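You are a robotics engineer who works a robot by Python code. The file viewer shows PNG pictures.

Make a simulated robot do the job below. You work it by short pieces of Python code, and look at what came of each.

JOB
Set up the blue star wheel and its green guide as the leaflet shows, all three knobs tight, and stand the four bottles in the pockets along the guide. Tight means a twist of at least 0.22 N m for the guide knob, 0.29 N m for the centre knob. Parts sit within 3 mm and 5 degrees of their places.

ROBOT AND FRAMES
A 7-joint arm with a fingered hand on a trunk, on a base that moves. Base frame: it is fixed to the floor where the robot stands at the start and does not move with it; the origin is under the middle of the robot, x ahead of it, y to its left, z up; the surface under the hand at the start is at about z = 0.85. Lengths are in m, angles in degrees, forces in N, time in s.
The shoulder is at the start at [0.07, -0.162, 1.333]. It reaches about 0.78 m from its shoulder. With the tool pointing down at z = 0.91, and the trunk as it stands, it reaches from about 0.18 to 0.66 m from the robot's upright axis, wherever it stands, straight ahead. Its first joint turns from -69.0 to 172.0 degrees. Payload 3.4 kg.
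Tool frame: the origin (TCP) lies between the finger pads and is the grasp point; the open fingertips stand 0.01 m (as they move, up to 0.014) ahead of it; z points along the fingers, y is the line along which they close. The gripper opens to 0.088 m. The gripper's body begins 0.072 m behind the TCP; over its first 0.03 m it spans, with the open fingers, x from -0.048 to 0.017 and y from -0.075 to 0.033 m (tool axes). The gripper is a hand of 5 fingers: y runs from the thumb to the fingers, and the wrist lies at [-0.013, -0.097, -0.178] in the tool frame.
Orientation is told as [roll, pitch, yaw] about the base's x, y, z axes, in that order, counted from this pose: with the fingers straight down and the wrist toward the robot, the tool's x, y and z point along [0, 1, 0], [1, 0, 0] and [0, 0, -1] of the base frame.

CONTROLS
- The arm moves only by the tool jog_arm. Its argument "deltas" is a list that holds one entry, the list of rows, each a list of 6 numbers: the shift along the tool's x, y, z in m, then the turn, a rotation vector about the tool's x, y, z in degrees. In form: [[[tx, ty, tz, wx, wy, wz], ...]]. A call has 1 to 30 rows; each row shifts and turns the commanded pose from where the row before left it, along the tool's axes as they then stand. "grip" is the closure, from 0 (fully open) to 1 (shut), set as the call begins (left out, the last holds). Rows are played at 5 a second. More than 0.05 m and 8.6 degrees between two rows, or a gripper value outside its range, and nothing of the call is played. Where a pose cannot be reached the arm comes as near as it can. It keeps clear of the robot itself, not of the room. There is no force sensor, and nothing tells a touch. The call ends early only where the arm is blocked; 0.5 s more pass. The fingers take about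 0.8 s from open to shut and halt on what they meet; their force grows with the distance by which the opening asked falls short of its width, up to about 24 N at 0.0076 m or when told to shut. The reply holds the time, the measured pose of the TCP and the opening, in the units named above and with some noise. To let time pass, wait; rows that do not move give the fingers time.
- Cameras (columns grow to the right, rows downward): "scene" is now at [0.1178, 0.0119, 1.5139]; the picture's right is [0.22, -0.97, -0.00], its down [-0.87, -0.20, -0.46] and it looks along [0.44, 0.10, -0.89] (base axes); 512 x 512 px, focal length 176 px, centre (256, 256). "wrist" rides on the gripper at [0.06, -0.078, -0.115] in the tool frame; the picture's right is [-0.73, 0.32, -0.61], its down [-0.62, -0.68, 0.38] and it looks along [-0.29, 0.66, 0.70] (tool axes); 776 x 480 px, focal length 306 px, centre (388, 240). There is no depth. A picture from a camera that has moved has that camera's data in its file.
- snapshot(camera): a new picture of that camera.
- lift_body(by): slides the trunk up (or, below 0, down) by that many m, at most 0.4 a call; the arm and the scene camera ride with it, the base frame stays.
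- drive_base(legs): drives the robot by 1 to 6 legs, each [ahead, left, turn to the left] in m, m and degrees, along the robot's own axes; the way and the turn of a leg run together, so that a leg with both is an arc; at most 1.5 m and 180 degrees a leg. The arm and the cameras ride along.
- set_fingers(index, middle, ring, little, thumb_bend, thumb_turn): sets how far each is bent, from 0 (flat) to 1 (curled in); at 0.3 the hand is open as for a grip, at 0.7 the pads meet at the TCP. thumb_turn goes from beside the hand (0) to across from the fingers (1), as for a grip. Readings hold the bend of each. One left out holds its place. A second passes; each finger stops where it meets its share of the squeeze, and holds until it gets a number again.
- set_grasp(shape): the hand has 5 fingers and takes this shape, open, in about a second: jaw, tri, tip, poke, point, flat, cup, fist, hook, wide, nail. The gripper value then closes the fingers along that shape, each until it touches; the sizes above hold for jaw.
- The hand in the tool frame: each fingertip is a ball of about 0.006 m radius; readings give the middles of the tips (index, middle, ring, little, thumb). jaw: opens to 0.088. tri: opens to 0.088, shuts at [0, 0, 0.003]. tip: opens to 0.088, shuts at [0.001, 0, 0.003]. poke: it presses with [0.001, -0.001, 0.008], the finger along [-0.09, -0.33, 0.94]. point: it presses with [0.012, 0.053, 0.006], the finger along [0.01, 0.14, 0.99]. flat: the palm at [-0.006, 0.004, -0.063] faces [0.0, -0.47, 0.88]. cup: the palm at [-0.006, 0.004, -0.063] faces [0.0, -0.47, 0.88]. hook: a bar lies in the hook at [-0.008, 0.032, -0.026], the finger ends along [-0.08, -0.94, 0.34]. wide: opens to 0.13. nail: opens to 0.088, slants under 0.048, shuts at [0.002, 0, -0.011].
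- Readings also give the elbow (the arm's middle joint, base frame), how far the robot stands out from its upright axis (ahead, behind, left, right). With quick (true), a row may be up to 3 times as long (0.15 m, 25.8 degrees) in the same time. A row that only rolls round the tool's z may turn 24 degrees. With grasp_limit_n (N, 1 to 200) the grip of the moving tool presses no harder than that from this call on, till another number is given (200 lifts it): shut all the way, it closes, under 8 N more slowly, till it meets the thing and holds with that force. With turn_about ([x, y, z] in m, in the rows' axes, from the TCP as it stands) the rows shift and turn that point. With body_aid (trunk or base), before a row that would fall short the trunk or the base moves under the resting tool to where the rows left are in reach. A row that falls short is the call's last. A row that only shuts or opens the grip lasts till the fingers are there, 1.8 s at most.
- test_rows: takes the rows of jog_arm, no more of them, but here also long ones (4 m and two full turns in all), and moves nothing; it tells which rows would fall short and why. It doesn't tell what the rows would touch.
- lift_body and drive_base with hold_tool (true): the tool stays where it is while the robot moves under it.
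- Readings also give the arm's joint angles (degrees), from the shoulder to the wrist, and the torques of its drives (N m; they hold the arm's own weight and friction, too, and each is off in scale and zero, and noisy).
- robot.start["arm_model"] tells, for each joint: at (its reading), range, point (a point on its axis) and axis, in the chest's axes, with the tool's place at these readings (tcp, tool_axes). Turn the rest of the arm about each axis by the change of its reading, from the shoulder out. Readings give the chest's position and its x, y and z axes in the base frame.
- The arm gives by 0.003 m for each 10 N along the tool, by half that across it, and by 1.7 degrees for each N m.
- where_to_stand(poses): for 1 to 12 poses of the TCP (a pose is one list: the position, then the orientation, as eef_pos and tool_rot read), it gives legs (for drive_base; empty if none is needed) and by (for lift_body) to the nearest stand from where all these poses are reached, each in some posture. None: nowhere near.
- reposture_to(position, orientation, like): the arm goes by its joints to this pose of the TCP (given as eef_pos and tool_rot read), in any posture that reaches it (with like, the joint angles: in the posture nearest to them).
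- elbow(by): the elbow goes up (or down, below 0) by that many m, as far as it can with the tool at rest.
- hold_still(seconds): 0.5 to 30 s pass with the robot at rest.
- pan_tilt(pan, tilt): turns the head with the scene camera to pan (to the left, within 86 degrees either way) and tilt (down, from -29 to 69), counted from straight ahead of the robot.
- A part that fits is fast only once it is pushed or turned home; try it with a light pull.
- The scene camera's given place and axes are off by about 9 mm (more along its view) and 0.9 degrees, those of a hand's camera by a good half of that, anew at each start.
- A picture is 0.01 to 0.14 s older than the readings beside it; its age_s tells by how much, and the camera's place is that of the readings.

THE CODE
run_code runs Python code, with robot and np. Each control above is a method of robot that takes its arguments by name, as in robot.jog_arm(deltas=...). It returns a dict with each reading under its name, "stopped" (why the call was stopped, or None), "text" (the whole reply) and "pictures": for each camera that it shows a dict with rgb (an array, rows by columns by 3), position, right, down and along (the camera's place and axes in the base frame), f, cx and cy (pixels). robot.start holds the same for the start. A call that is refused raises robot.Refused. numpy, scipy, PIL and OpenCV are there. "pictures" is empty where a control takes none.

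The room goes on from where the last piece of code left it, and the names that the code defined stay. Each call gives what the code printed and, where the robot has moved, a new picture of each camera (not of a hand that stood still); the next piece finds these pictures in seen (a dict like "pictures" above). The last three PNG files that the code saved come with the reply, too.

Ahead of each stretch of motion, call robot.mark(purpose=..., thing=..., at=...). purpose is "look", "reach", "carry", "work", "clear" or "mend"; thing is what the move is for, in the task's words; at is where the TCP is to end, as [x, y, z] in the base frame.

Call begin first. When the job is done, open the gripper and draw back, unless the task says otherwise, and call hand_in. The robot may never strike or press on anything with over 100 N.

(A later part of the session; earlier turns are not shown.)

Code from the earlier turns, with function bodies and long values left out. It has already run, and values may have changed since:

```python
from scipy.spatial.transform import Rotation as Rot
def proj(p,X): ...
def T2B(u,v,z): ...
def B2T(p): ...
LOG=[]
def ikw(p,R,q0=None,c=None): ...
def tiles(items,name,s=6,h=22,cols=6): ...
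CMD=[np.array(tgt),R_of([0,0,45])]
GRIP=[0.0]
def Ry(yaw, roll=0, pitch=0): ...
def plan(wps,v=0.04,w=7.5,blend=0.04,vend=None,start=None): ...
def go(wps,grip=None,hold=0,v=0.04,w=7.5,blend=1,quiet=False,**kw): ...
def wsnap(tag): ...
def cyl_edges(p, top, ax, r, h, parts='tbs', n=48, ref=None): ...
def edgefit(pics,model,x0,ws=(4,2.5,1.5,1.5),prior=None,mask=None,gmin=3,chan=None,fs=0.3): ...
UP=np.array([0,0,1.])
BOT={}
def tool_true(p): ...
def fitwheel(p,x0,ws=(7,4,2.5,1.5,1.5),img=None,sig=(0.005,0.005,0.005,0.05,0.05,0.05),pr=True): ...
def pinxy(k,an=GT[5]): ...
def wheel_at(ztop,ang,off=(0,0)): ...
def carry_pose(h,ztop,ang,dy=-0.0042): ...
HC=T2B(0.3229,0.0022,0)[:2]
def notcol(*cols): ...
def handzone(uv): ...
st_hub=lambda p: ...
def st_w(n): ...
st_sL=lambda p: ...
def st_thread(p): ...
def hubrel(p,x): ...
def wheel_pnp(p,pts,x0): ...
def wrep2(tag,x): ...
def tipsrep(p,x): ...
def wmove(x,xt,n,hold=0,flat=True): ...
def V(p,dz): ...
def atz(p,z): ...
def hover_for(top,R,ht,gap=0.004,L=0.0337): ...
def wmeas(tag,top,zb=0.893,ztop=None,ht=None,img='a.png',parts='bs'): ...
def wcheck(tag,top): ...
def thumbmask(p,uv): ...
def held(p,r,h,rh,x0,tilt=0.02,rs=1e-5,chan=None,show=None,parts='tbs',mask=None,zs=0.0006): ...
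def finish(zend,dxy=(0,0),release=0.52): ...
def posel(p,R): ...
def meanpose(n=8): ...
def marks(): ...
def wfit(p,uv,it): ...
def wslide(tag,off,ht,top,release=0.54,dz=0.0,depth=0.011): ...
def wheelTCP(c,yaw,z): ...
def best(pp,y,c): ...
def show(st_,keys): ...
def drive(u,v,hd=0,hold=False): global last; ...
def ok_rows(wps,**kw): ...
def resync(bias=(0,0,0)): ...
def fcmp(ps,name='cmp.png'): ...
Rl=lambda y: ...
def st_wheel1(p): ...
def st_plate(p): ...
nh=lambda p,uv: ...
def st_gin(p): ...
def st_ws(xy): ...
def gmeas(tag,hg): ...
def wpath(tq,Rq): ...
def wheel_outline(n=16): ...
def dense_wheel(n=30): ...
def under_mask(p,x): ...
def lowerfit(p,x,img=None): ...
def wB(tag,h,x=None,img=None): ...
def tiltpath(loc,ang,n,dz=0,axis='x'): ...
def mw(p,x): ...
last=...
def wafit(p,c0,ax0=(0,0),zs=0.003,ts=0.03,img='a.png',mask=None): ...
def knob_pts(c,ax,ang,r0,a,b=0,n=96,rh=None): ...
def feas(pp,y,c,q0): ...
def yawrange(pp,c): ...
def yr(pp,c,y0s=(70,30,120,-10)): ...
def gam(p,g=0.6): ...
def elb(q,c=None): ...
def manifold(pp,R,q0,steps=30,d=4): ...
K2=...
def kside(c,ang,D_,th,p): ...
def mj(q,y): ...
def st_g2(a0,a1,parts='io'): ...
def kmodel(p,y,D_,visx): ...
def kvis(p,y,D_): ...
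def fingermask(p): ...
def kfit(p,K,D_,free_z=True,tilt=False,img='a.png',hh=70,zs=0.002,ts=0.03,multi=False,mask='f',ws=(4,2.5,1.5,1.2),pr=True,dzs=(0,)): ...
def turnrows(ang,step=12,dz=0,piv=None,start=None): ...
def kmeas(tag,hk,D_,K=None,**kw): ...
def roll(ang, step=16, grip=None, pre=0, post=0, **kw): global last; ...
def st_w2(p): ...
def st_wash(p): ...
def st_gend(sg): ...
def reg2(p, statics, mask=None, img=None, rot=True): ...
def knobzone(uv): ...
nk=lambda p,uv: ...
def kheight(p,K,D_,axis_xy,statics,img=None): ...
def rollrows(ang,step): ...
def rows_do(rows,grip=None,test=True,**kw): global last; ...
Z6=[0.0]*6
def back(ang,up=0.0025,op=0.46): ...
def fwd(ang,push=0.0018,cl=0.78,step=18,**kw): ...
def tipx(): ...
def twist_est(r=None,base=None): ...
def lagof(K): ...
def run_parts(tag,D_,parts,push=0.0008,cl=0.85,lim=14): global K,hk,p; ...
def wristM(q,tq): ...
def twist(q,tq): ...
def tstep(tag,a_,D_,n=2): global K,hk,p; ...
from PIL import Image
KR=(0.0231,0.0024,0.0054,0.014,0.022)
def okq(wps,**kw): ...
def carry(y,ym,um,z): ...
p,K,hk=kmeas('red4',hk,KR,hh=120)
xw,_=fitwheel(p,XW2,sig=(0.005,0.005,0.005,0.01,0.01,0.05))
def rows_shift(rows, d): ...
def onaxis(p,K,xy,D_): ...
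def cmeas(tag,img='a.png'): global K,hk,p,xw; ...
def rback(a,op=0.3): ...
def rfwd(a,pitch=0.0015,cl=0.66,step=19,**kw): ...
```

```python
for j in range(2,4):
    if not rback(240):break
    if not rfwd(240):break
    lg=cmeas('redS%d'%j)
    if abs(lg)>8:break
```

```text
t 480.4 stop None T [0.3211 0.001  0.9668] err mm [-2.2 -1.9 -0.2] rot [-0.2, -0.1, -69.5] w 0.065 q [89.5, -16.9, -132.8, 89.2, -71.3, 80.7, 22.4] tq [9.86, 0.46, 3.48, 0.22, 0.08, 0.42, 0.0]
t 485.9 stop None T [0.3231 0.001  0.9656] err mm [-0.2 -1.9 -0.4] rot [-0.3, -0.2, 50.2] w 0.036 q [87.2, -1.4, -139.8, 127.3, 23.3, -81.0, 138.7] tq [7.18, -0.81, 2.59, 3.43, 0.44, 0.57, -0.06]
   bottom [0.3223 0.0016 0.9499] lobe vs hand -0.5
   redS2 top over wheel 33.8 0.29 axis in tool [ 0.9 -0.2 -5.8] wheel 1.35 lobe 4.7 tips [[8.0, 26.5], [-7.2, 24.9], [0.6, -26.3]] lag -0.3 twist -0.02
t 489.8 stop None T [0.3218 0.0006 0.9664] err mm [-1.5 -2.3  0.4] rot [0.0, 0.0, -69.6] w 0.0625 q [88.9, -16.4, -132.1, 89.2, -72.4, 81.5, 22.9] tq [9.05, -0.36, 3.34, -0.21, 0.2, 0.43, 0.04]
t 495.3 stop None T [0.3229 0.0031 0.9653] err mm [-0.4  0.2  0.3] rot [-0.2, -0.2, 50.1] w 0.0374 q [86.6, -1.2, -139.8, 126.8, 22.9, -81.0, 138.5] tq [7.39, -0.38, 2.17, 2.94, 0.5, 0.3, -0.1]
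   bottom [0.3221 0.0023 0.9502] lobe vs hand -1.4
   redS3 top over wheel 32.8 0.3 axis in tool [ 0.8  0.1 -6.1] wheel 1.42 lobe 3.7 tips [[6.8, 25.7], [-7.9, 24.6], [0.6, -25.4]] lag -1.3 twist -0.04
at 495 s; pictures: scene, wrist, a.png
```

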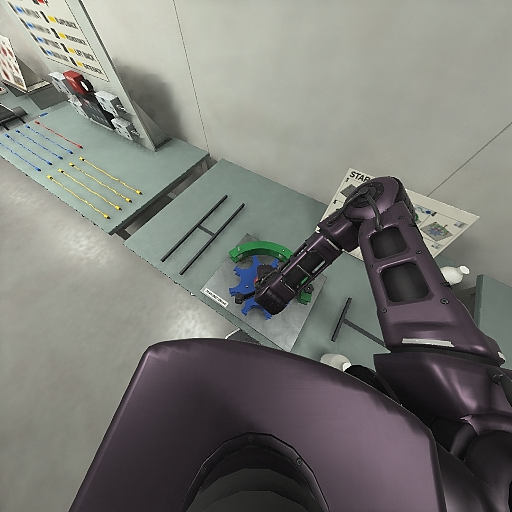

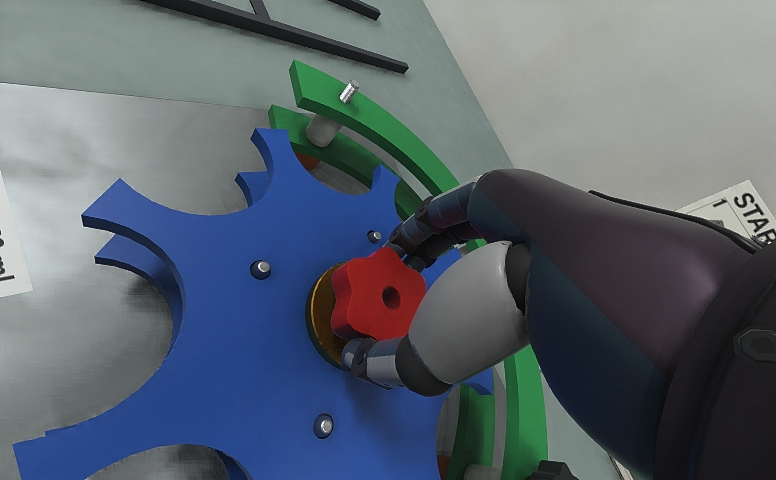

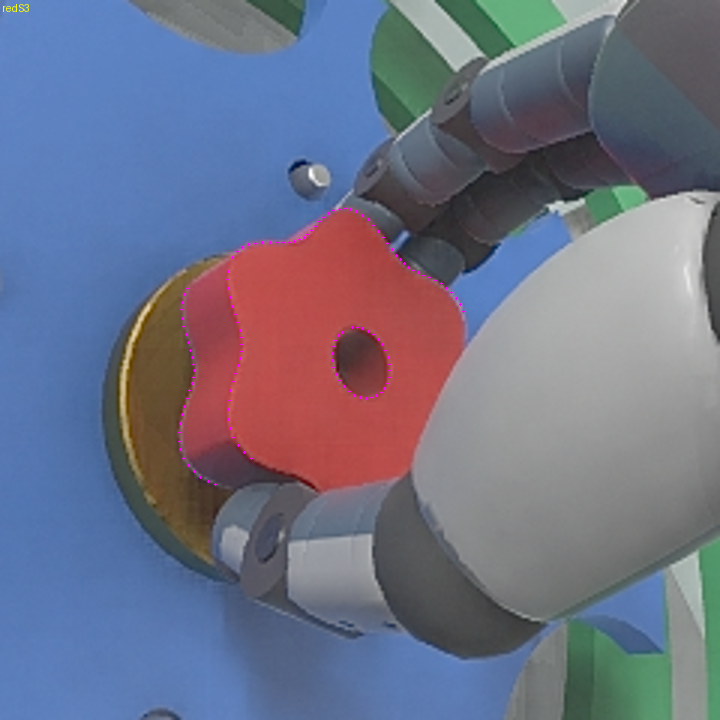

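```python
def rback(a,op=0.3,up=0): return rows_do([Z6,[0,0,-up,0,0,0]]+rollrows(-a,22),grip=op)
def rparts(tag,parts,first=True,lim=7,cl=0.66,**kw):
    for j,a_ in enumerate(parts):
        ok=rfwd(a_,cl=cl,**kw) if(j==0 and first) else rows_do(rows_shift(rollrows(a_,19),[0,0,-0.0015*a_/360]))
        lg=cmeas('%s%d'%(tag,j))
        if not ok or abs(lg)>lim or abs(last['fingertips'][4][0])>0.004 or twist(last['joint angles'],last['joint torques'])[0]>0.2 or abs(np.degrees(xw[5])-1.3)>1:return False
    return True
print(rback(240,up=0.0012) and rparts('redT',(150,90)))
```

```text
t 499.2 stop None T [0.3208 0.0016 0.9646] err mm [-2.5 -1.3 -1.6] rot [-0.1, 0.1, -69.3] w 0.0624 q [88.2, -16.9, -133.1, 88.3, -72.5, 80.6, 22.4] tq [9.87, 0.26, 3.67, 0.21, 0.22, 0.59, 0.06]
t 502.6 stop None T [0.3221 0.003  0.9657] err mm [-1.2  0.1  0.1] rot [0.0, -0.2, 139.9] w 0.0362 q [87.3, 20.0, -131.7, 111.6, -101.1, 15.3, 166.0] tq [8.96, 0.73, 2.21, 1.81, 0.13, 0.46, 0.12]
   bottom [0.323  0.0008 0.9499] lobe vs hand -1.0
   redT0 top over wheel 32.3 0.41 axis in tool [ 0.  -0.6 -5.1] wheel 1.21 lobe 34.0 tips [[7.6, 25.5], [-7.7, 25.1], [-0.3, -27.0]] lag -1.0 twist 0.14
would fall short: row 4, 5, 6 (row 4: joint 6, 7 at its end (1 is at the shoulder); short by 0.001 m and 15.0 degrees; another posture of the arm reaches the last pose; with body_aid the robot looks for a place from which the rows are in reach)
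fingertips at the last pose, as now bent (base frame): [[0.321, 0.108, 0.96], [0.331, 0.099, 0.96], [0.324, 0.068, 1.019], [0.331, 0.061, 1.023], [0.293, 0.064, 0.961]]
   bottom [0.323  0.0008 0.9498] lobe vs hand -0.9
   redT1 top over wheel 32.3 0.39 axis in tool [ 0.  -0.6 -5.2] wheel 1.21 lobe 34.0 tips [[7.6, 25.5], [-7.7, 25.1], [-0.3, -27.0]] lag -1.0 twist 0.14
False
at 503 s; pictures: scene, wrist, a.png
```

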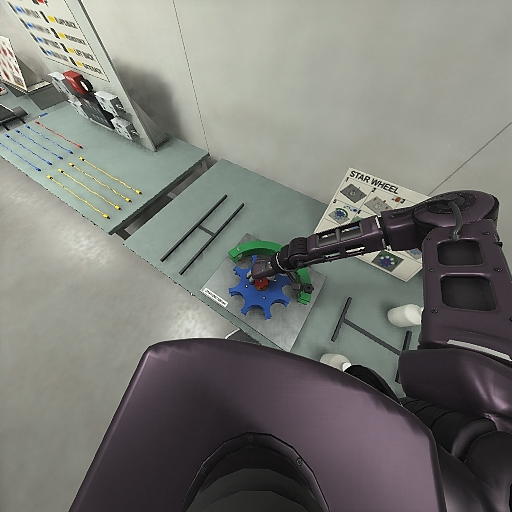

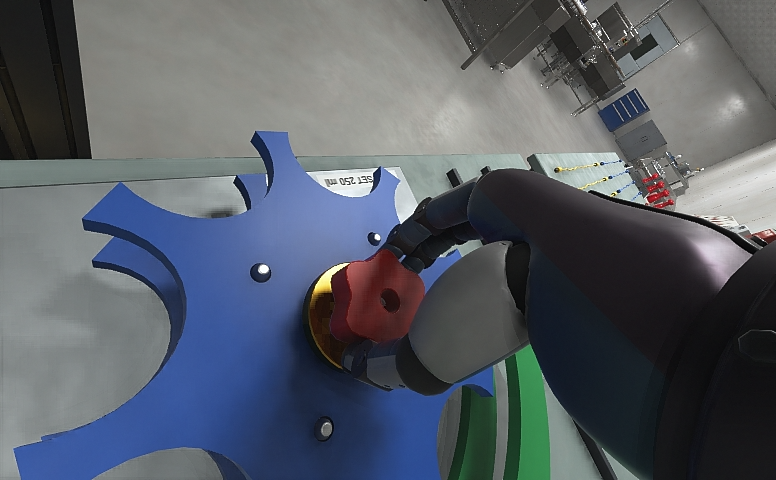

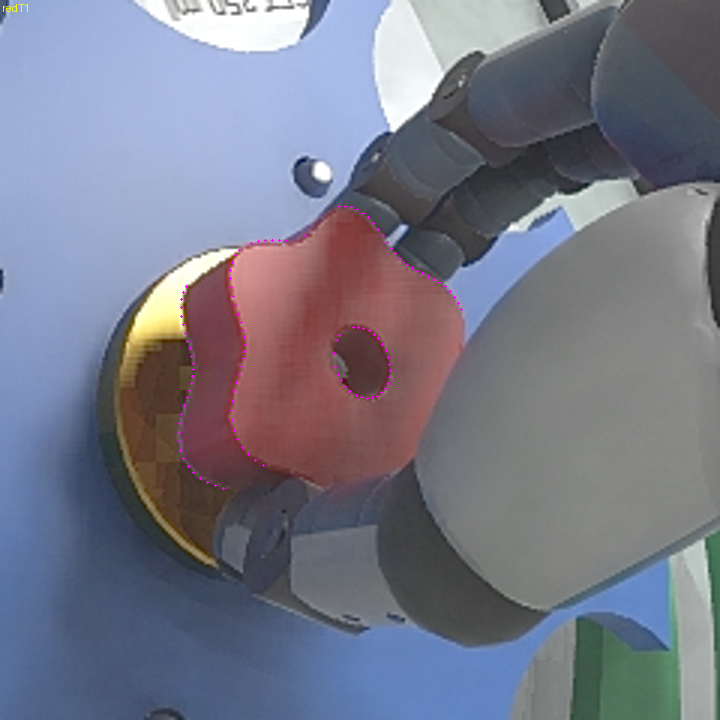

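```python
def tr(rows): return robot.test_rows(deltas=[[[float(a) for a in r] for r in rows]])['text'][:130].replace('\n',' ')
for a_,s_ in[(90,8),(90,12),(90,15),(90,23),(60,12),(30,10),(30,20),(45,10)]:print(a_,s_,tr(rollrows(a_,s_)))
print(last["joints allow a turn about the tool's z of"])
for b_ in(120,150,180):
    print('back',b_,tr(rollrows(-b_,22)),'|',tr(rollrows(-b_,22)+rollrows(b_+90,19)))
```

```text
90 8 would fall short: row 8, 9, 10, 11, 12, 13 (row 8: joint 6, 7 at its end (1 is at the shoulder); short by 0.002 m and 8.0 degrees;
90 12 would fall short: row 5, 6, 7, 8, 9 (row 5: joint 6, 7 at its end (1 is at the shoulder); short by 0.001 m and 3.0 degrees; anothe
90 15 would fall short: row 4, 5, 6, 7 (row 4: joint 6, 7 at its end (1 is at the shoulder); short by 0.002 m and 4.0 degrees; another p
90 23 would fall short: row 3, 4, 5 (row 3: joint 6, 7 at its end (1 is at the shoulder); short by 0.002 m and 8.0 degrees; another post
60 12 would fall short: row 5, 6 (row 5: joint 6, 7 at its end (1 is at the shoulder); short by 0.002 m and 6.0 degrees; another posture
30 10 every row is in reach fingertips at the last pose, as now bent (base frame): [[0.295, 0.105, 0.961], [0.308, 0.11, 0.961], [0.331,
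30 20 every row is in reach fingertips at the last pose, as now bent (base frame): [[0.295, 0.105, 0.961], [0.308, 0.11, 0.961], [0.331,
45 10 every row is in reach fingertips at the last pose, as now bent (base frame): [[0.301, 0.109, 0.961], [0.315, 0.11, 0.961], [0.331,
[0.0, 0.0]
back 120 every row is in reach fingertips at the last pose, as now bent (base frame): [[0.313, 0.059, 0.961], [0.299, 0.061, 0.961], [0.29, | every row is in reach fingertips at the last pose, as now bent (base frame): [[0.321, 0.108, 0.961], [0.331, 0.099, 0.961], [0.324
back 150 every row is in reach fingertips at the last pose, as now bent (base frame): [[0.325, 0.063, 0.961], [0.312, 0.059, 0.961], [0.289 | every row is in reach fingertips at the last pose, as now bent (base frame): [[0.321, 0.108, 0.961], [0.331, 0.099, 0.961], [0.324
back 180 every row is in reach fingertips at the last pose, as now bent (base frame): [[0.334, 0.074, 0.961], [0.325, 0.063, 0.961], [0.293 | every row is in reach fingertips at the last pose, as now bent (base frame): [[0.321, 0.108, 0.961], [0.331, 0.099, 0.961], [0.324
at 503 s; pictures: scene, wrist
```

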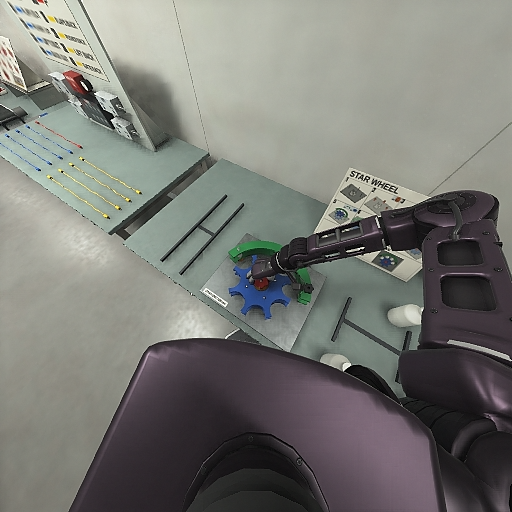

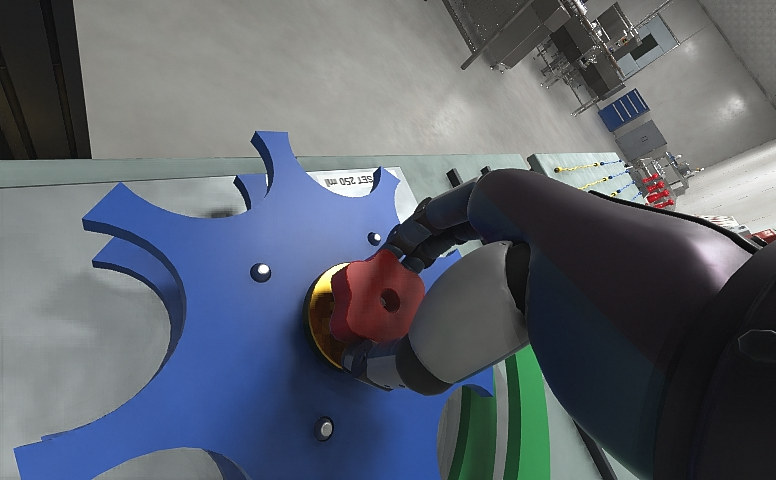

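```python
ok=rows_do(rollrows(30,12))
print(ok and rback(180) and rparts('redU',(100,80)))
```

```text
t 503.9 stop None T [0.3229 0.0039 0.9646] err mm [-0.4  1.  -1. ] rot [0.3, 0.0, 109.9] w 0.0352 q [23.2, 27.7, -58.2, 121.5, -139.5, 70.4, 173.0] tq [4.6, 1.97, 2.21, 4.2, 0.56, 0.72, 0.09]
t 507.3 stop None T [0.3209 0.0006 0.966 ] err mm [-2.4 -2.3  0.4] rot [0.0, -0.1, -69.4] w 0.0621 q [89.2, -16.7, -132.5, 89.3, -72.1, 81.1, 22.8] tq [9.26, -0.27, 3.47, -0.12, 0.13, 0.49, 0.06]
t 510.4 stop None T [0.321  0.0018 0.9643] err mm [-2.3 -1.1 -0.9] rot [0.5, -0.2, -169.8] w 0.0365 q [77.7, 13.4, -115.9, 92.0, -61.8, 56.8, 87.7] tq [10.51, 1.02, 3.68, 1.13, 0.33, 0.45, 0.16]
   bottom [0.3247 0.0017 0.9499] lobe vs hand 2.0
   redU0 top over wheel 32.0 0.34 axis in tool [-0.4 -1.4 -5.5] wheel 1.35 lobe 27.1 tips [[7.7, 24.0], [-7.0, 24.7], [-1.9, -27.5]] lag 2.1 twist 0.09
t 512.5 stop None T [0.3189 0.0029 0.9644] err mm [-4.4 -0.  -0.4] rot [0.4, 0.0, 111.2] w 0.0351 q [23.6, 27.9, -58.9, 121.0, -138.5, 69.5, 171.8] tq [5.19, 3.25, 3.72, 2.29, -0.59, 0.75, 0.43]
   bottom [0.3223 0.002  0.9478] lobe vs hand 9.7
   redU1 top over wheel 31.6 0.3 axis in tool [-2.  -0.1 -5.5] wheel 1.07 lobe 15.9 tips [[8.5, 23.0], [-6.0, 27.0], [-4.9, -27.8]] lag 10.9 twist 0.66
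False
at 513 s; pictures: scene, wrist, a.png
```

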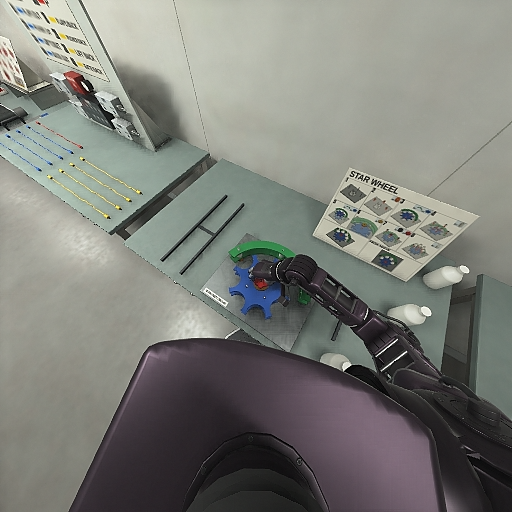

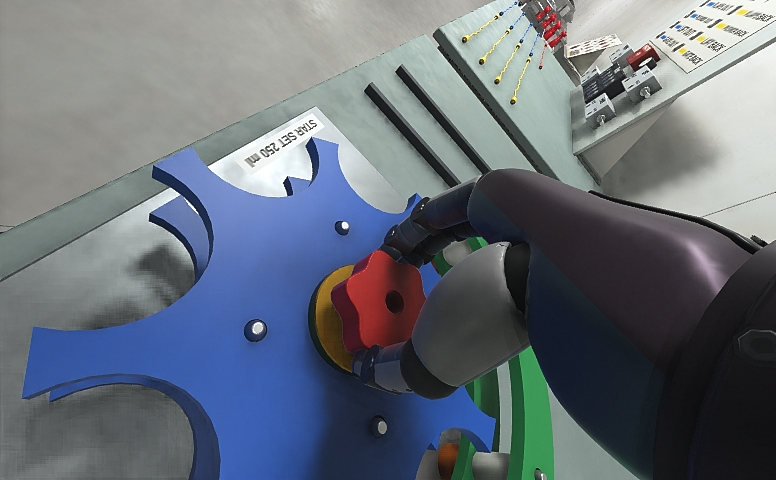

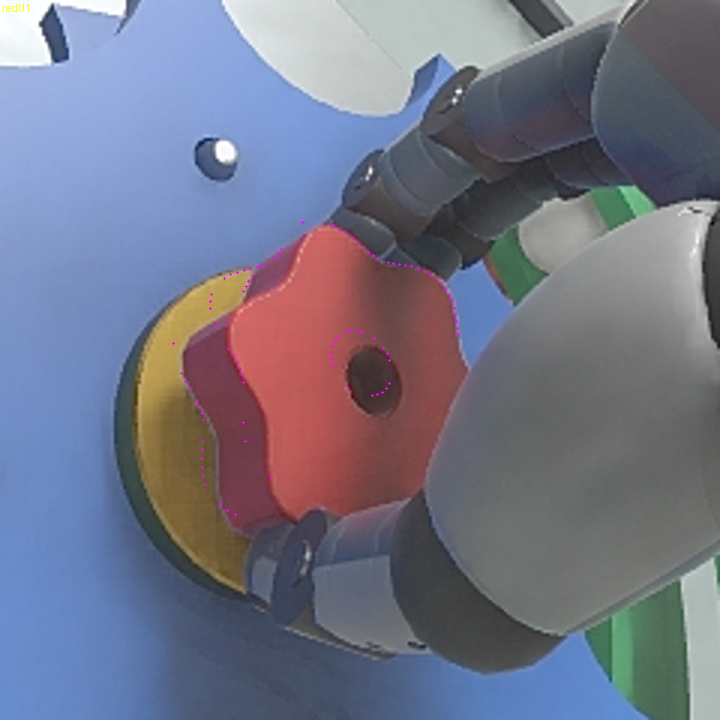

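```python
print(last['elbow'],'free',twist([23.2, 27.7, -58.2, 121.5, -139.5, 70.4, 173.0],[4.6, 1.97, 2.21, 4.2, 0.56, 0.72, 0.09]),'now',twist(last['joint angles'],last['joint torques']))
K=kfit(p,np.r_[atz(xw,xw[2]+0.031),0],KR,multi=True,hh=120);print(lagof(K),onaxis(p,K,xw,KR)[0]-xw[2],last['fingertips'],last['bend'])
```

```text
[0.3993, -0.2549, 1.0906] free (np.float64(0.039849286394609836), array([ 0.64619325,  0.56994532, -0.31685789])) now (np.float64(0.6579204836964415), array([ 0.85499993, -0.28079614,  0.75004807]))
redU1 knob [0.322  0.0024 0.9703] lobe 24.2 tilt [0. 0.] in tool [-2.  -0.6 -6.1] 95 134 0.21 [0.04 0.17 0.21]
19.171615857488973 0.03162803016488991 [[0.0085, 0.023, 0.0026], [-0.006, 0.027, 0.0045], [-0.0215, -0.0034, -0.055], [-0.0309, -0.005, -0.0589], [-0.0049, -0.0278, 0.0021]] [0.54, 0.51, 1.0, 1.0, 0.57, 1.0]
at 513 s; pictures: a.png
```

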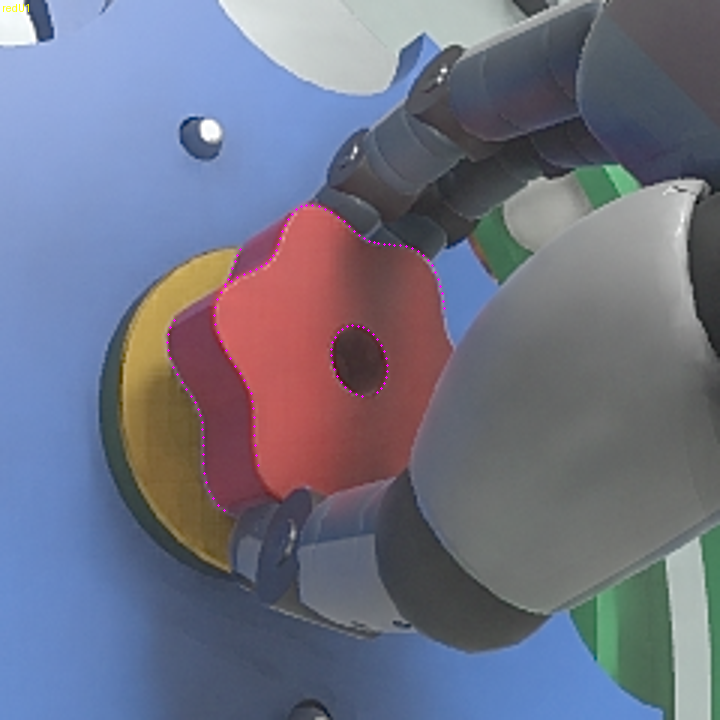

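```python
p0=CMD[0].copy();print(B2T(p0),posel(*CMD))
def path_k2(y,z=1.02,ym=None):
    ym=ym if ym is not None else (95+y)/2
    return [(V(p0,0.03),None,0.02),(T2B(0.33,-0.08,z),Ry(95)),(T2B(0.32,-0.30,z),Ry(ym)),(T2B(0.225,-0.44,z),Ry(y)),(atz(K2,0.97),Ry(y)),(atz(K2,0.915),Ry(y),0.03)]
for y in(62.6,2.6,122.6):
    print(y,okq(path_k2(y)+[(atz(K2,0.868),None)]))
    P=plan(path_k2(y)+[(atz(K2,0.868),None)]);q=np.array(last['joint angles'])
    for a in P[::3]+[P[-1]]:
        q,e,er=ikw(a[0],a[1],q);print('   ',B2T(a[0]).round(3),round(posel(*a)[5]-15)%360,q.round(0),round(e,4),round(er,1),elb(q).round(3))
```

```text
[0.3233   0.0029   0.964825] [0.3115332444084585, 0.08647738217788328, 0.9648249999999977, 0.0, 0.0, 110.0000000000002]
62.6 (False, 'would fall short: row 7, 8 (row 7: joint 4 at its end (1 is at the shoulder); short by 0.018 m and 1.0 degrees')
    [0.323 0.003 0.974] 95 [  21.   26.  -54.  122. -139.   74.  170.] 0.0 0.0 [ 0.305 -0.343  1.083]
    [ 0.329 -0.064  1.015] 95 [  18.   38.  -45.  135. -130.   77.  170.] 0.0 0.0 [ 0.306 -0.404  1.108]
    [ 0.326 -0.176  1.02 ] 88 [   3.   68.  -37.  142. -123.   52.  170.] 0.0079 0.9 [ 0.279 -0.527  1.215]
    [ 0.319 -0.288  1.02 ] 80 [  33.  101.  -87.  142. -124.   15.  170.] 0.0001 0.0 [ 0.248 -0.57   1.373]
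    [ 0.263 -0.384  1.02 ] 69 [  27.  116. -105.  137. -130.  -11.  166.] 0.0 0.0 [ 0.202 -0.566  1.442]
    [ 0.209 -0.443  0.979] 63 [  32.  112. -128.  124. -125.  -28.  155.] 0.0 0.0 [ 0.196 -0.574  1.416]
    [ 0.205 -0.444  0.886] 63 [  26.   88. -132.  108. -104.  -42.  141.] 0.0 0.0 [ 0.258 -0.565  1.31 ]
    [ 0.205 -0.444  0.868] 63 [  25.   84. -132.  104. -102.  -45.  142.] 0.0 0.0 [ 0.265 -0.559  1.29 ]
2.6 (False, 'would fall short: row 6, 7, 8, 9, 10, 11, 12, 13, 14 (row 6: joint 4, 7 at its end (1 is at the shoulder); sho')
    [0.323 0.003 0.974] 95 [  21.   26.  -54.  123. -139.   74.  170.] 0.0 0.0 [ 0.305 -0.343  1.083]
    [ 0.329 -0.068  1.016] 95 [  17.   39.  -44.  136. -130.   77.  170.] 0.0 0.0 [ 0.306 -0.409  1.11 ]
    [ 0.326 -0.173  1.02 ] 75 [ -14.   51.  -14.  142. -129.   66.  170.] 0.0207 2.1 [ 0.215 -0.503  1.144]
    [ 0.321 -0.278  1.02 ] 54 [ -56.   48.   25.  142. -123.   49.  166.] 0.026 2.9 [ 0.095 -0.55   1.215]
    [ 0.285 -0.352  1.02 ] 32 [ -64.   17.   44.  142. -115.   55.  151.] 0.0249 2.9 [-0.045 -0.463  1.2  ]
    [ 0.24  -0.418  1.02 ] 10 [ -64.   -5.   59.  142. -112.   59.  149.] 0.012 1.4 [-0.101 -0.368  1.197]
    [ 0.205 -0.444  0.952] 3 [ -62.  -13.   54.  132. -115.   51.  139.] 0.0 0.0 [-0.107 -0.323  1.187]
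    [ 0.205 -0.444  0.868] 3 [ -55.  -12.   49.  115. -115.   44.  128.] 0.0 0.0 [-0.084 -0.318  1.153]
    [ 0.205 -0.444  0.868] 3 [ -55.  -12.   49.  115. -115.   44.  128.] 0.0 0.0 [-0.084 -0.318  1.153]
122.6 (True, 'every row is in reach\nfingertips at the last pose, as now bent (base frame): [[0.29, -0.368, 0.864], [0.297, -')
    [0.323 0.003 0.974] 95 [  21.   26.  -54.  122. -139.   74.  170.] 0.0 0.0 [ 0.305 -0.343  1.083]
    [ 0.329 -0.064  1.015] 95 [  18.   38.  -45.  135. -130.   77.  170.] 0.0 0.0 [ 0.306 -0.404  1.108]
    [ 0.326 -0.176  1.02 ] 101 [   1.   63.  -30.  141. -112.   61.  152.] 0.0 0.0 [ 0.274 -0.518  1.194]
    [ 0.319 -0.288  1.02 ] 108 [  3.  98. -50. 135. -76.  29. 109.] 0.0 0.0 [ 0.278 -0.559  1.367]
    [ 0.263 -0.384  1.02 ] 117 [ 20. 111. -82. 131. -49.  32.  59.] 0.0 0.0 [ 0.235 -0.564  1.426]
    [ 0.209 -0.443  0.979] 123 [  24.  109. -102.  122.  -43.   31.   33.] 0.0 0.0 [ 0.226 -0.57   1.41 ]
    [ 0.205 -0.444  0.886] 123 [  21.   91. -107.  106.  -29.   24.   19.] 0.0 0.0 [ 0.262 -0.565  1.322]
    [ 0.205 -0.444  0.868] 123 [  20.   87. -107.  103.  -25.   24.   16.] 0.0 0.0 [ 0.267 -0.561  1.305]
at 513 s; pictures: scene, wrist
```

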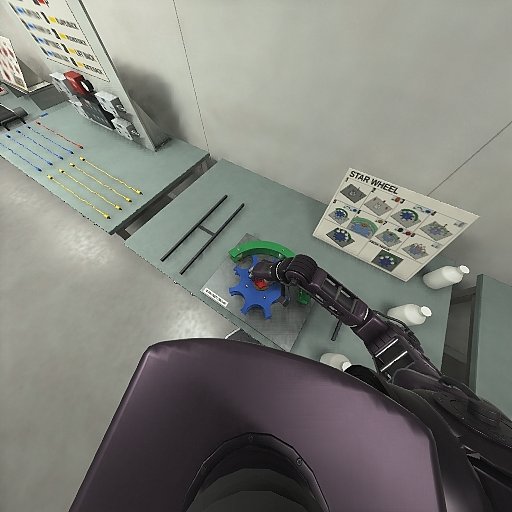

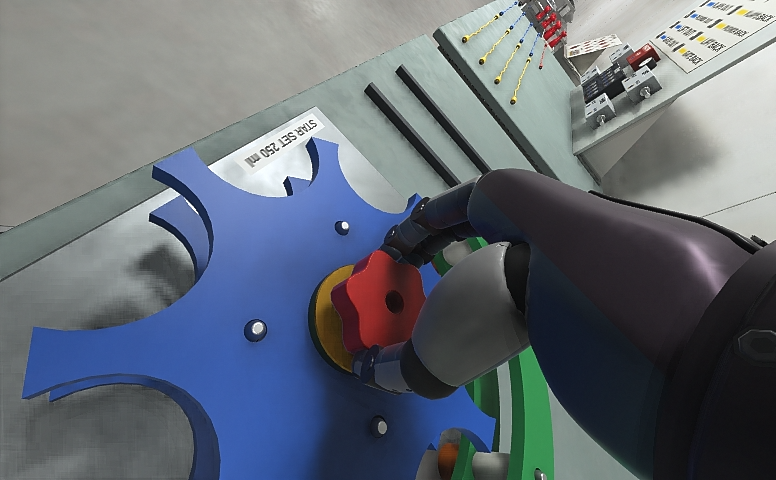

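```python
print(BOT)
def bot_sil(p,c,prof):
    # outline points of a bottle (surface of revolution) seen from the camera
    P=[];T=[]
    v=p['position'][:2]-c[:2];d=np.linalg.norm(v);a0=np.arctan2(v[1],v[0]);hz=p['position'][2]-c[2]
    for (z0,r0),(z1,r1) in zip(prof[:-1],prof[1:]):
        if abs(z1-z0)<1e-6:continue
        k=(r1-r0)/(z1-z0);rc=r0+k*(hz-z0)
        if abs(rc)>=d:continue
        da=np.arccos(rc/d)
        for sg in(1,-1):
            e=np.array([np.cos(a0+sg*da),np.sin(a0+sg*da),0])
            for s in np.linspace(0.15,0.85,6):
                P.append(c+e*(r0+s*(r1-r0))+[0,0,z0+s*(z1-z0)]);T.append((e*k+[0,0,1])/np.hypot(k,1))
    return np.array(P),np.array(T)
BT=[T2B(*b[:2],0.8497) if abs(b[0]-0.749)<0.01 or abs(b[0]-0.52)<0.01 or abs(b[0]-0.242)<0.01 or abs(b[0]-0.25)<0.01 else np.r_[b[:2],0.8497] for b in (BOT.values() if isinstance(BOT,dict) else BOT)]
print([B2T(b).round(3) for b in BT])
for j in range(100,len(LOG)):
    p_=LOG[j]
    if p_['cam']!='wrist':continue
    s=''
    for n,b in enumerate(BT):
        X=np.array([b,V(b,0.132)]);uv=proj(p_,X);d=(X-p_['position'])@p_['along']
        if (d>0.05).all() and (uv>15).all() and (uv[:,0]<760).all() and (uv[:,1]<465).all() and not handzone(uv).any(): s+=' b%d(%.2f)'%(n+1,np.linalg.norm(b-p_['position']))
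    if s:print(j,p_['tag'],s)
```

```text
{'b1': array([ 0.86833016, -0.34793548,  0.98035469]), 'b2': array([ 0.62461319, -0.32486338,  0.98147904]), 'b3': array([ 0.31551414, -0.25125223,  0.98147904]), 'b4': array([ 0.38663526, -0.47797842,  0.98147904])}
[array([ 0.749, -0.561,  0.85 ]), array([ 0.519, -0.475,  0.85 ]), array([ 0.24 , -0.324,  0.85 ]), array([ 0.25 , -0.562,  0.85 ])]
112 w7a  b2(0.34)
160 k2a  b3(0.35)
163 k1d  b3(0.40)
164 k1e  b3(0.40)
165 k1f  b3(0.40)
166 k1g  b3(0.39)
167 k1h  b3(0.39)
169 k1j  b2(0.49)
173 k1m  b2(0.50)
178 k1q0  b3(0.39)
182 k1r0  b3(0.39)
191 red4  b4(0.69)
192 red5  b4(0.70)
193 red6  b4(0.70)
at 513 s; pictures: none, as the robot has not moved
```

```python
M=Image.new('RGB',(1552,960))
for n,j in enumerate((112,160,163,188)):
    M.paste(Image.fromarray(LOG[j]['rgb']),(776*(n%2),480*(n//2)))
M.save('a.png')
```

```text
at 513 s; pictures: a.png
```

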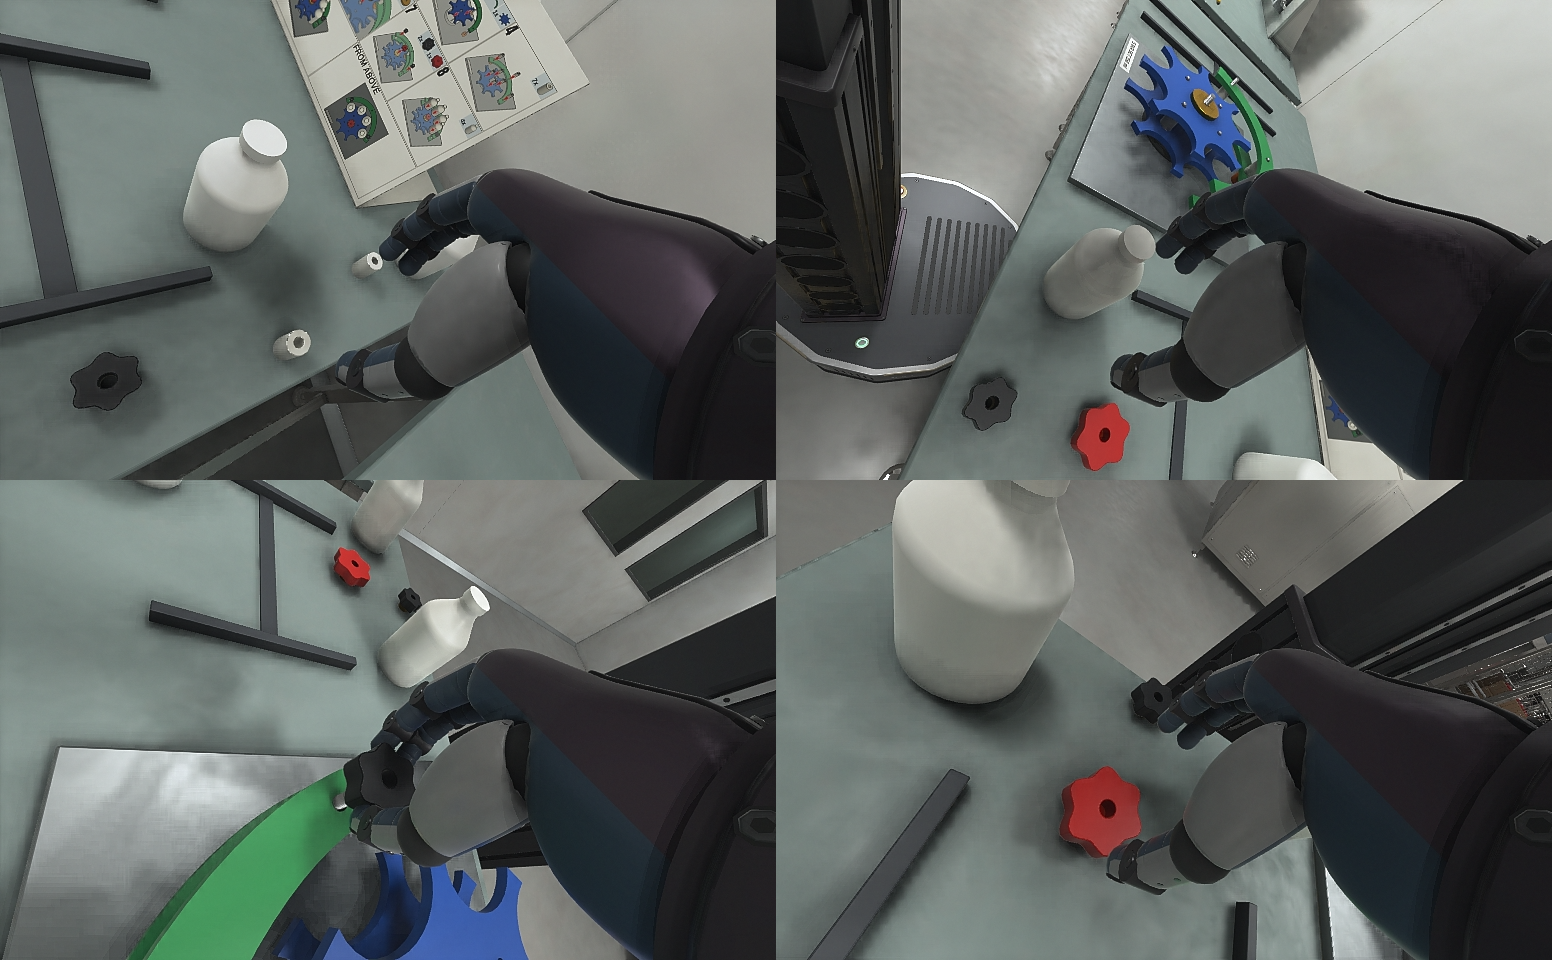

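```python
def bot_model(p,c,s,parts='all'):
    rb,z1,z2,rn,z3,rc,z4=s
    P1,T1=bot_sil(p,c,[(0.008,rb),(z1*0.5,rb),(z1-0.004,rb)]);k=(rn-rb)/(z2-z1)
    P2,T2=bot_sil(p,c,[(z1+0.004,rb+k*0.004),(z2-0.003,rn-k*0.003)])
    P3,T3=cyl_edges(p,V(c,z4),UP,rc,z4-z3,'tbs',n=24)
    P4,T4=cyl_edges(p,V(c,0.05),UP,rb,0.047,'b',n=24)
    L=[(P1,T1),(P3,T3),(P4,T4)]+([(P2,T2)] if len(P2)==12 else [(P1[:12],T1[:12])])
    return np.vstack([a for a,b in L]),np.vstack([b for a,b in L])
SB=np.array([0.033,0.090,0.112,0.012,0.121,0.0145,0.1318])
views=[(112,1),(160,2),(163,2),(188,3),(178,2)]
tiles([(gam(LOG[j]),proj(LOG[j],V(BT[n],0.07)[None])[0],[proj(LOG[j],bot_model(LOG[j],BT[n],SB)[0])],LOG[j]['tag']) for j,n in views],'a.png',h=90,s=3,cols=3)
```

```text
at 513 s; pictures: a.png
```

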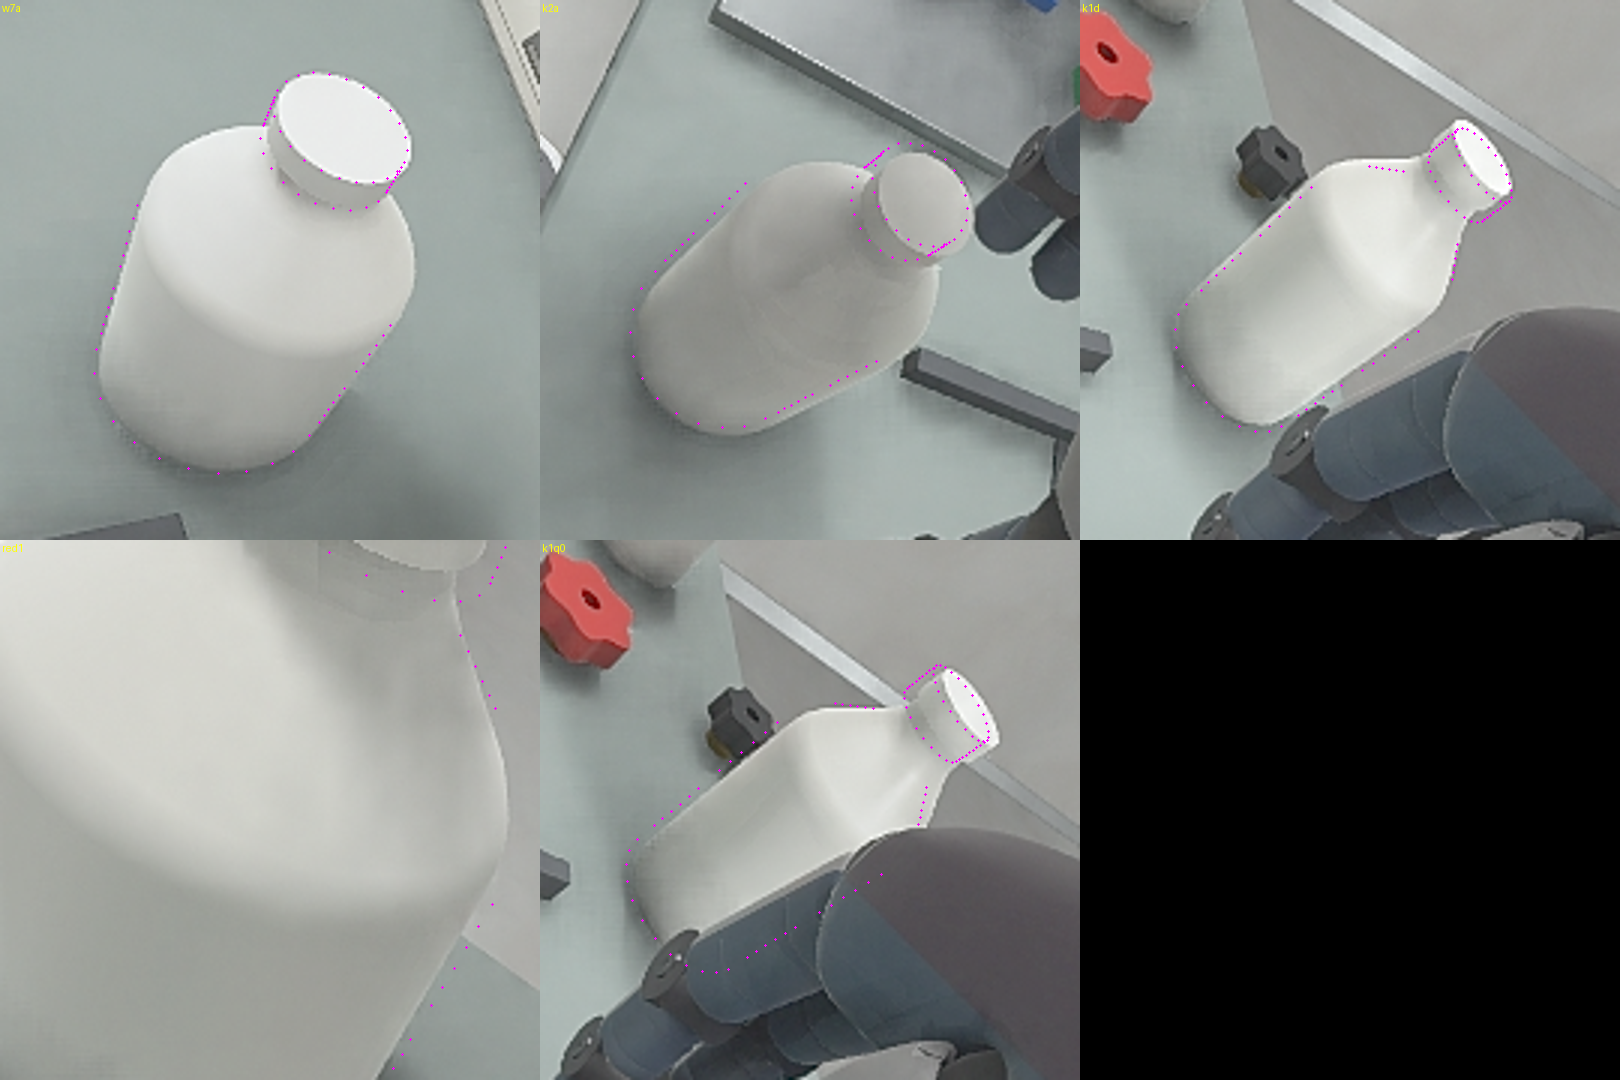

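```python
hm=lambda p,uv:~handzone(uv)
idx={id(LOG[j]):k for k,(j,n) in enumerate(views)}
cs=[]
for j,n in views:
    y,i=edgefit(LOG[j],lambda p,y:bot_model(p,np.r_[y,0.8497],SB),BT[n][:2],ws=(10,6,4,2.5),mask=hm,gmin=1.5);cs.append(y)
y,i=edgefit([LOG[j] for j,n in views],lambda p,y:bot_model(p,np.r_[y[7+2*idx[id(p)]:9+2*idx[id(p)]],0.8497],y[:7]),np.r_[SB,np.concatenate(cs)],ws=(4,2.5,1.5,1.5),mask=hm,gmin=1.5,prior=lambda y:(y[:7]-SB)/0.003)
print(y[:7].round(4),i['n'],i['med']);SB=y[:7]
for k,(j,n) in enumerate(views):print(n+1,B2T(np.r_[y[7+2*k:9+2*k],0]).round(4))
tiles([(gam(LOG[j]),proj(LOG[j],V(BT[n],0.07)[None])[0],[proj(LOG[j],bot_model(LOG[j],np.r_[y[7+2*k:9+2*k],0.8497],SB)[0])],LOG[j]['tag']) for k,(j,n) in enumerate(views)],'a.png',h=130,s=2,cols=3)
BT[1]=np.r_[y[7:9],0.8497];BT[2]=np.r_[y[9:11],0.8497];BT[3]=np.r_[y[13:15],0.8497]
def path_k2(um,ym,z=1.012):
    return [(V(p0,0.025),None,0.02),(T2B((0.323+um)/2,-0.06,z),Ry(100)),(T2B(um,-0.25,z),Ry(ym)),(T2B(0.30,-0.41,z),Ry((ym+62.6)/2)),(atz(K2,0.985)+T2B(0.015,0,0),Ry(62.6)),(atz(K2,0.915),Ry(62.6),0.03)]
for um in(0.34,0.37):
    for ym in(110,100,90):print(um,ym,okq(path_k2(um,ym)+[(atz(K2,0.868),None)]))
```

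```text
[0.0333 0.0903 0.1125 0.0125 0.1216 0.0146 0.1315] 392 0.2
2 [ 0.5204 -0.4752  0.    ]
3 [ 0.2424 -0.326   0.    ]
3 [ 0.2378 -0.3292  0.    ]
4 [ 0.2504 -0.5638  0.    ]
3 [ 0.2328 -0.327   0.    ]
0.34 110 (False, 'would fall short: row 18 (row 18: joint 3 at its end (1 is at the shoulder); short by 0.005 m and 0.0 degrees;')
0.34 100 (False, 'would fall short: row 18, 19, 20 (row 18: joint 2, 3 at its end (1 is at the shoulder); short by 0.005 m and 0')
0.34 90 (True, 'every row is in reach\nfingertips at the last pose, as now bent (base frame): [[0.31, -0.353, 0.865], [0.325, -')
0.37 110 (True, 'every row is in reach\nfingertips at the last pose, as now bent (base frame): [[0.31, -0.353, 0.864], [0.325, -')
0.37 100 (True, 'every row is in reach\nfingertips at the last pose, as now bent (base frame): [[0.31, -0.354, 0.865], [0.325, -')
0.37 90 (False, 'would fall short: row 18, 19, 20 (row 18: joint 2, 3 at its end (1 is at the shoulder); short by 0.004 m and 0')
at 513 s; pictures: scene, wrist, a.png
```

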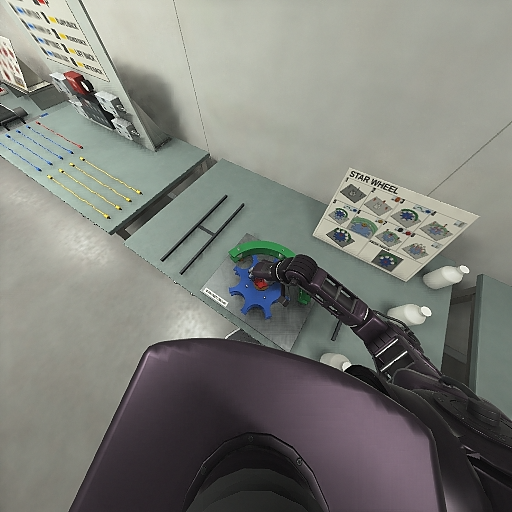

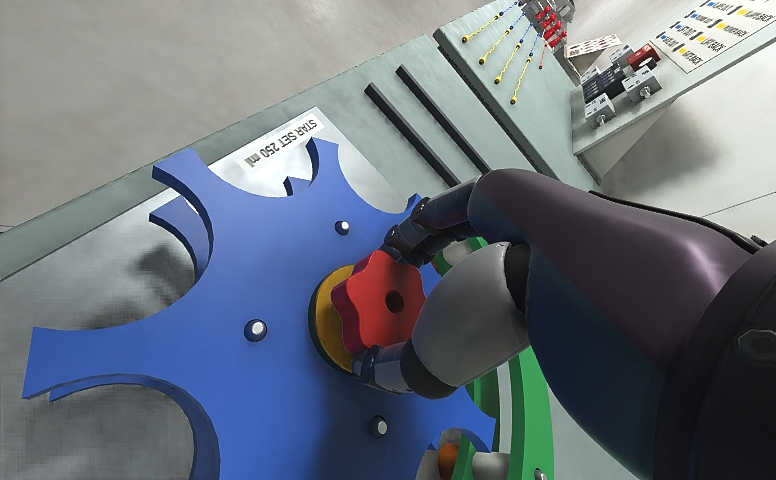

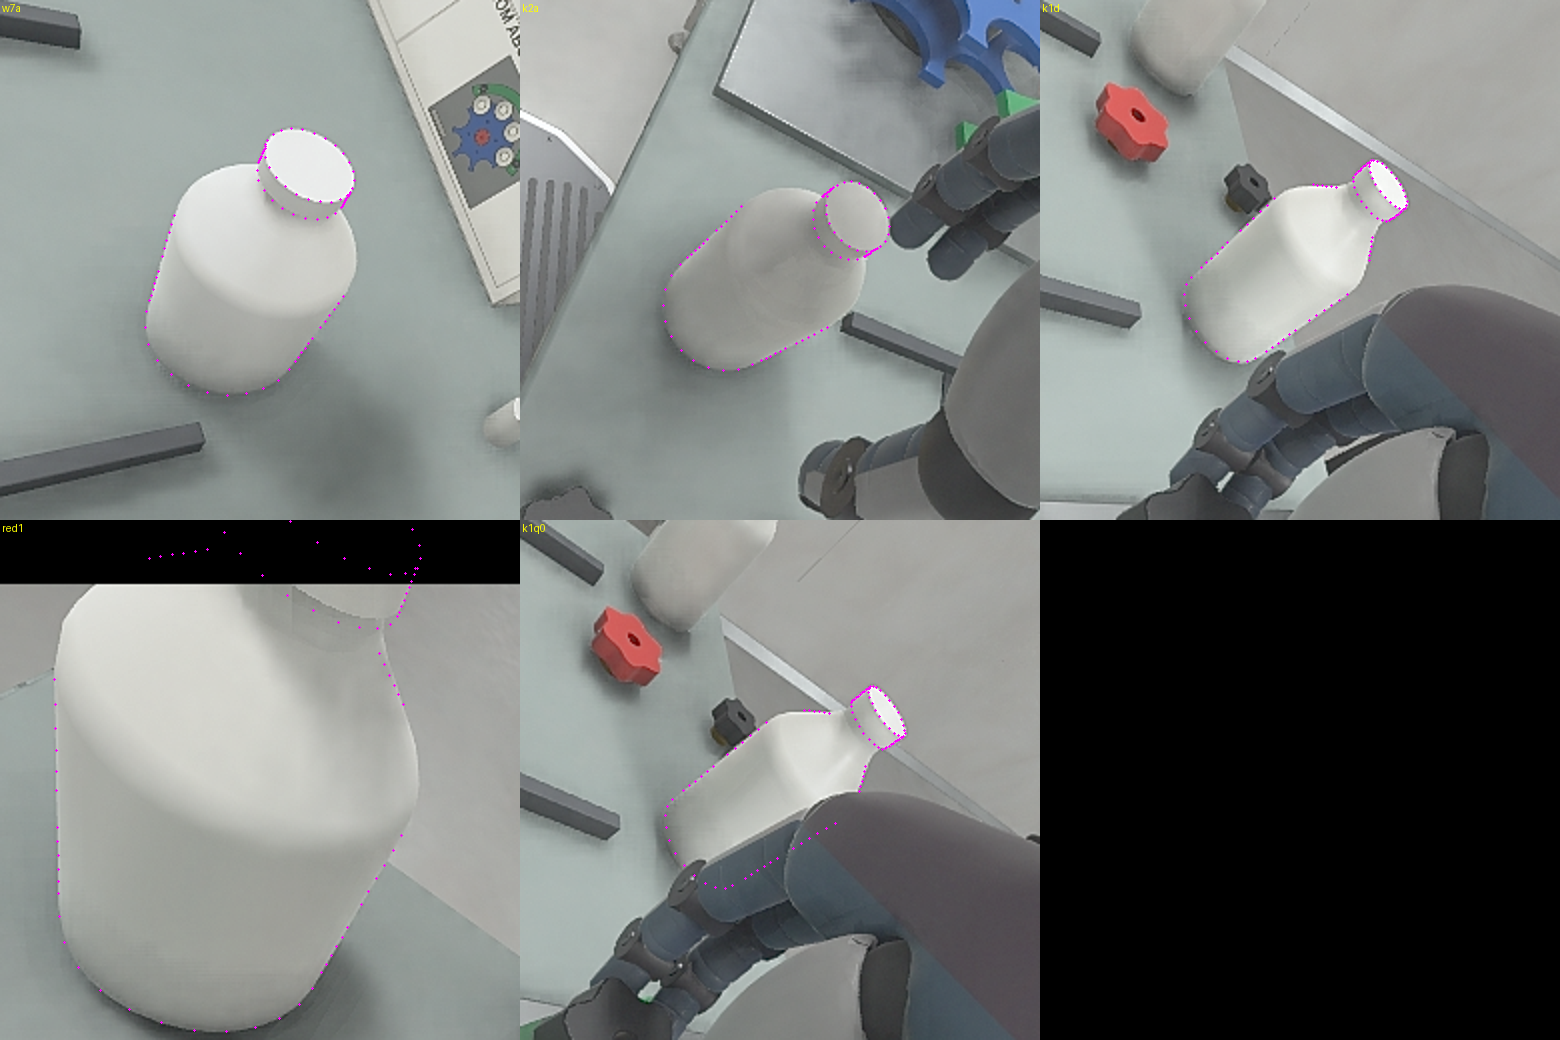

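```python
robot.mark(purpose='clear',thing='red centre knob',at=[float(a) for a in V(p0,0.025)])
rows_do([Z6,Z6,[0,0,-0.005,0,0,0],[0,0,-0.01,0,0,0],[0,0,-0.01,0,0,0]],grip=0.3);GRIP[0]=0.3
prd=wsnap('reddone');print('free twist',twist(last['joint angles'],last['joint torques'])[0])
robot.mark(purpose='reach',thing='second black guide knob',at=[float(a) for a in atz(K2,0.868)])
for um,ym in[(0.37,105),(0.37,110),(0.37,100),(0.34,90),(0.36,95),(0.38,115)]:
    w_=path_k2(um,ym)[1:];a_,b_=okq(w_),okq(w_+[(atz(K2,0.868),None)]);print(um,ym,a_[0],b_[0])
    if a_[0] and b_[0]:
        go(w_,grip=0.44);break
pk2=wsnap('k2b');print(last['elbow'])
```

```text
t 515.4 stop None T [0.3208 0.0014 0.9891] err mm [-2.5 -1.5 -0.7] rot [0.1, 0.1, 110.3] w 0.06 q [22.5, 25.6, -54.0, 124.7, -138.7, 76.7, 172.5] tq [6.28, 0.11, 2.85, 4.02, 0.05, -0.38, 0.02]
free twist -0.004192164961265721
0.37 105 False False
0.37 110 True False
0.37 100 False False
0.34 90 True True
t 519.8 stop None T [ 0.2047 -0.4455  0.9156] err mm [ 0.  -1.9  0.6] rot [-0.3, 0.3, 77.7] w 0.0491 q [-25.0, 93.7, -82.3, 114.3, -102.5, -42.9, 138.3] tq [-0.64, 9.39, -0.75, 1.82, -0.16, -0.22, 0.0]
[0.4023, -0.4822, 1.338]
at 520 s; pictures: scene, wrist
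```

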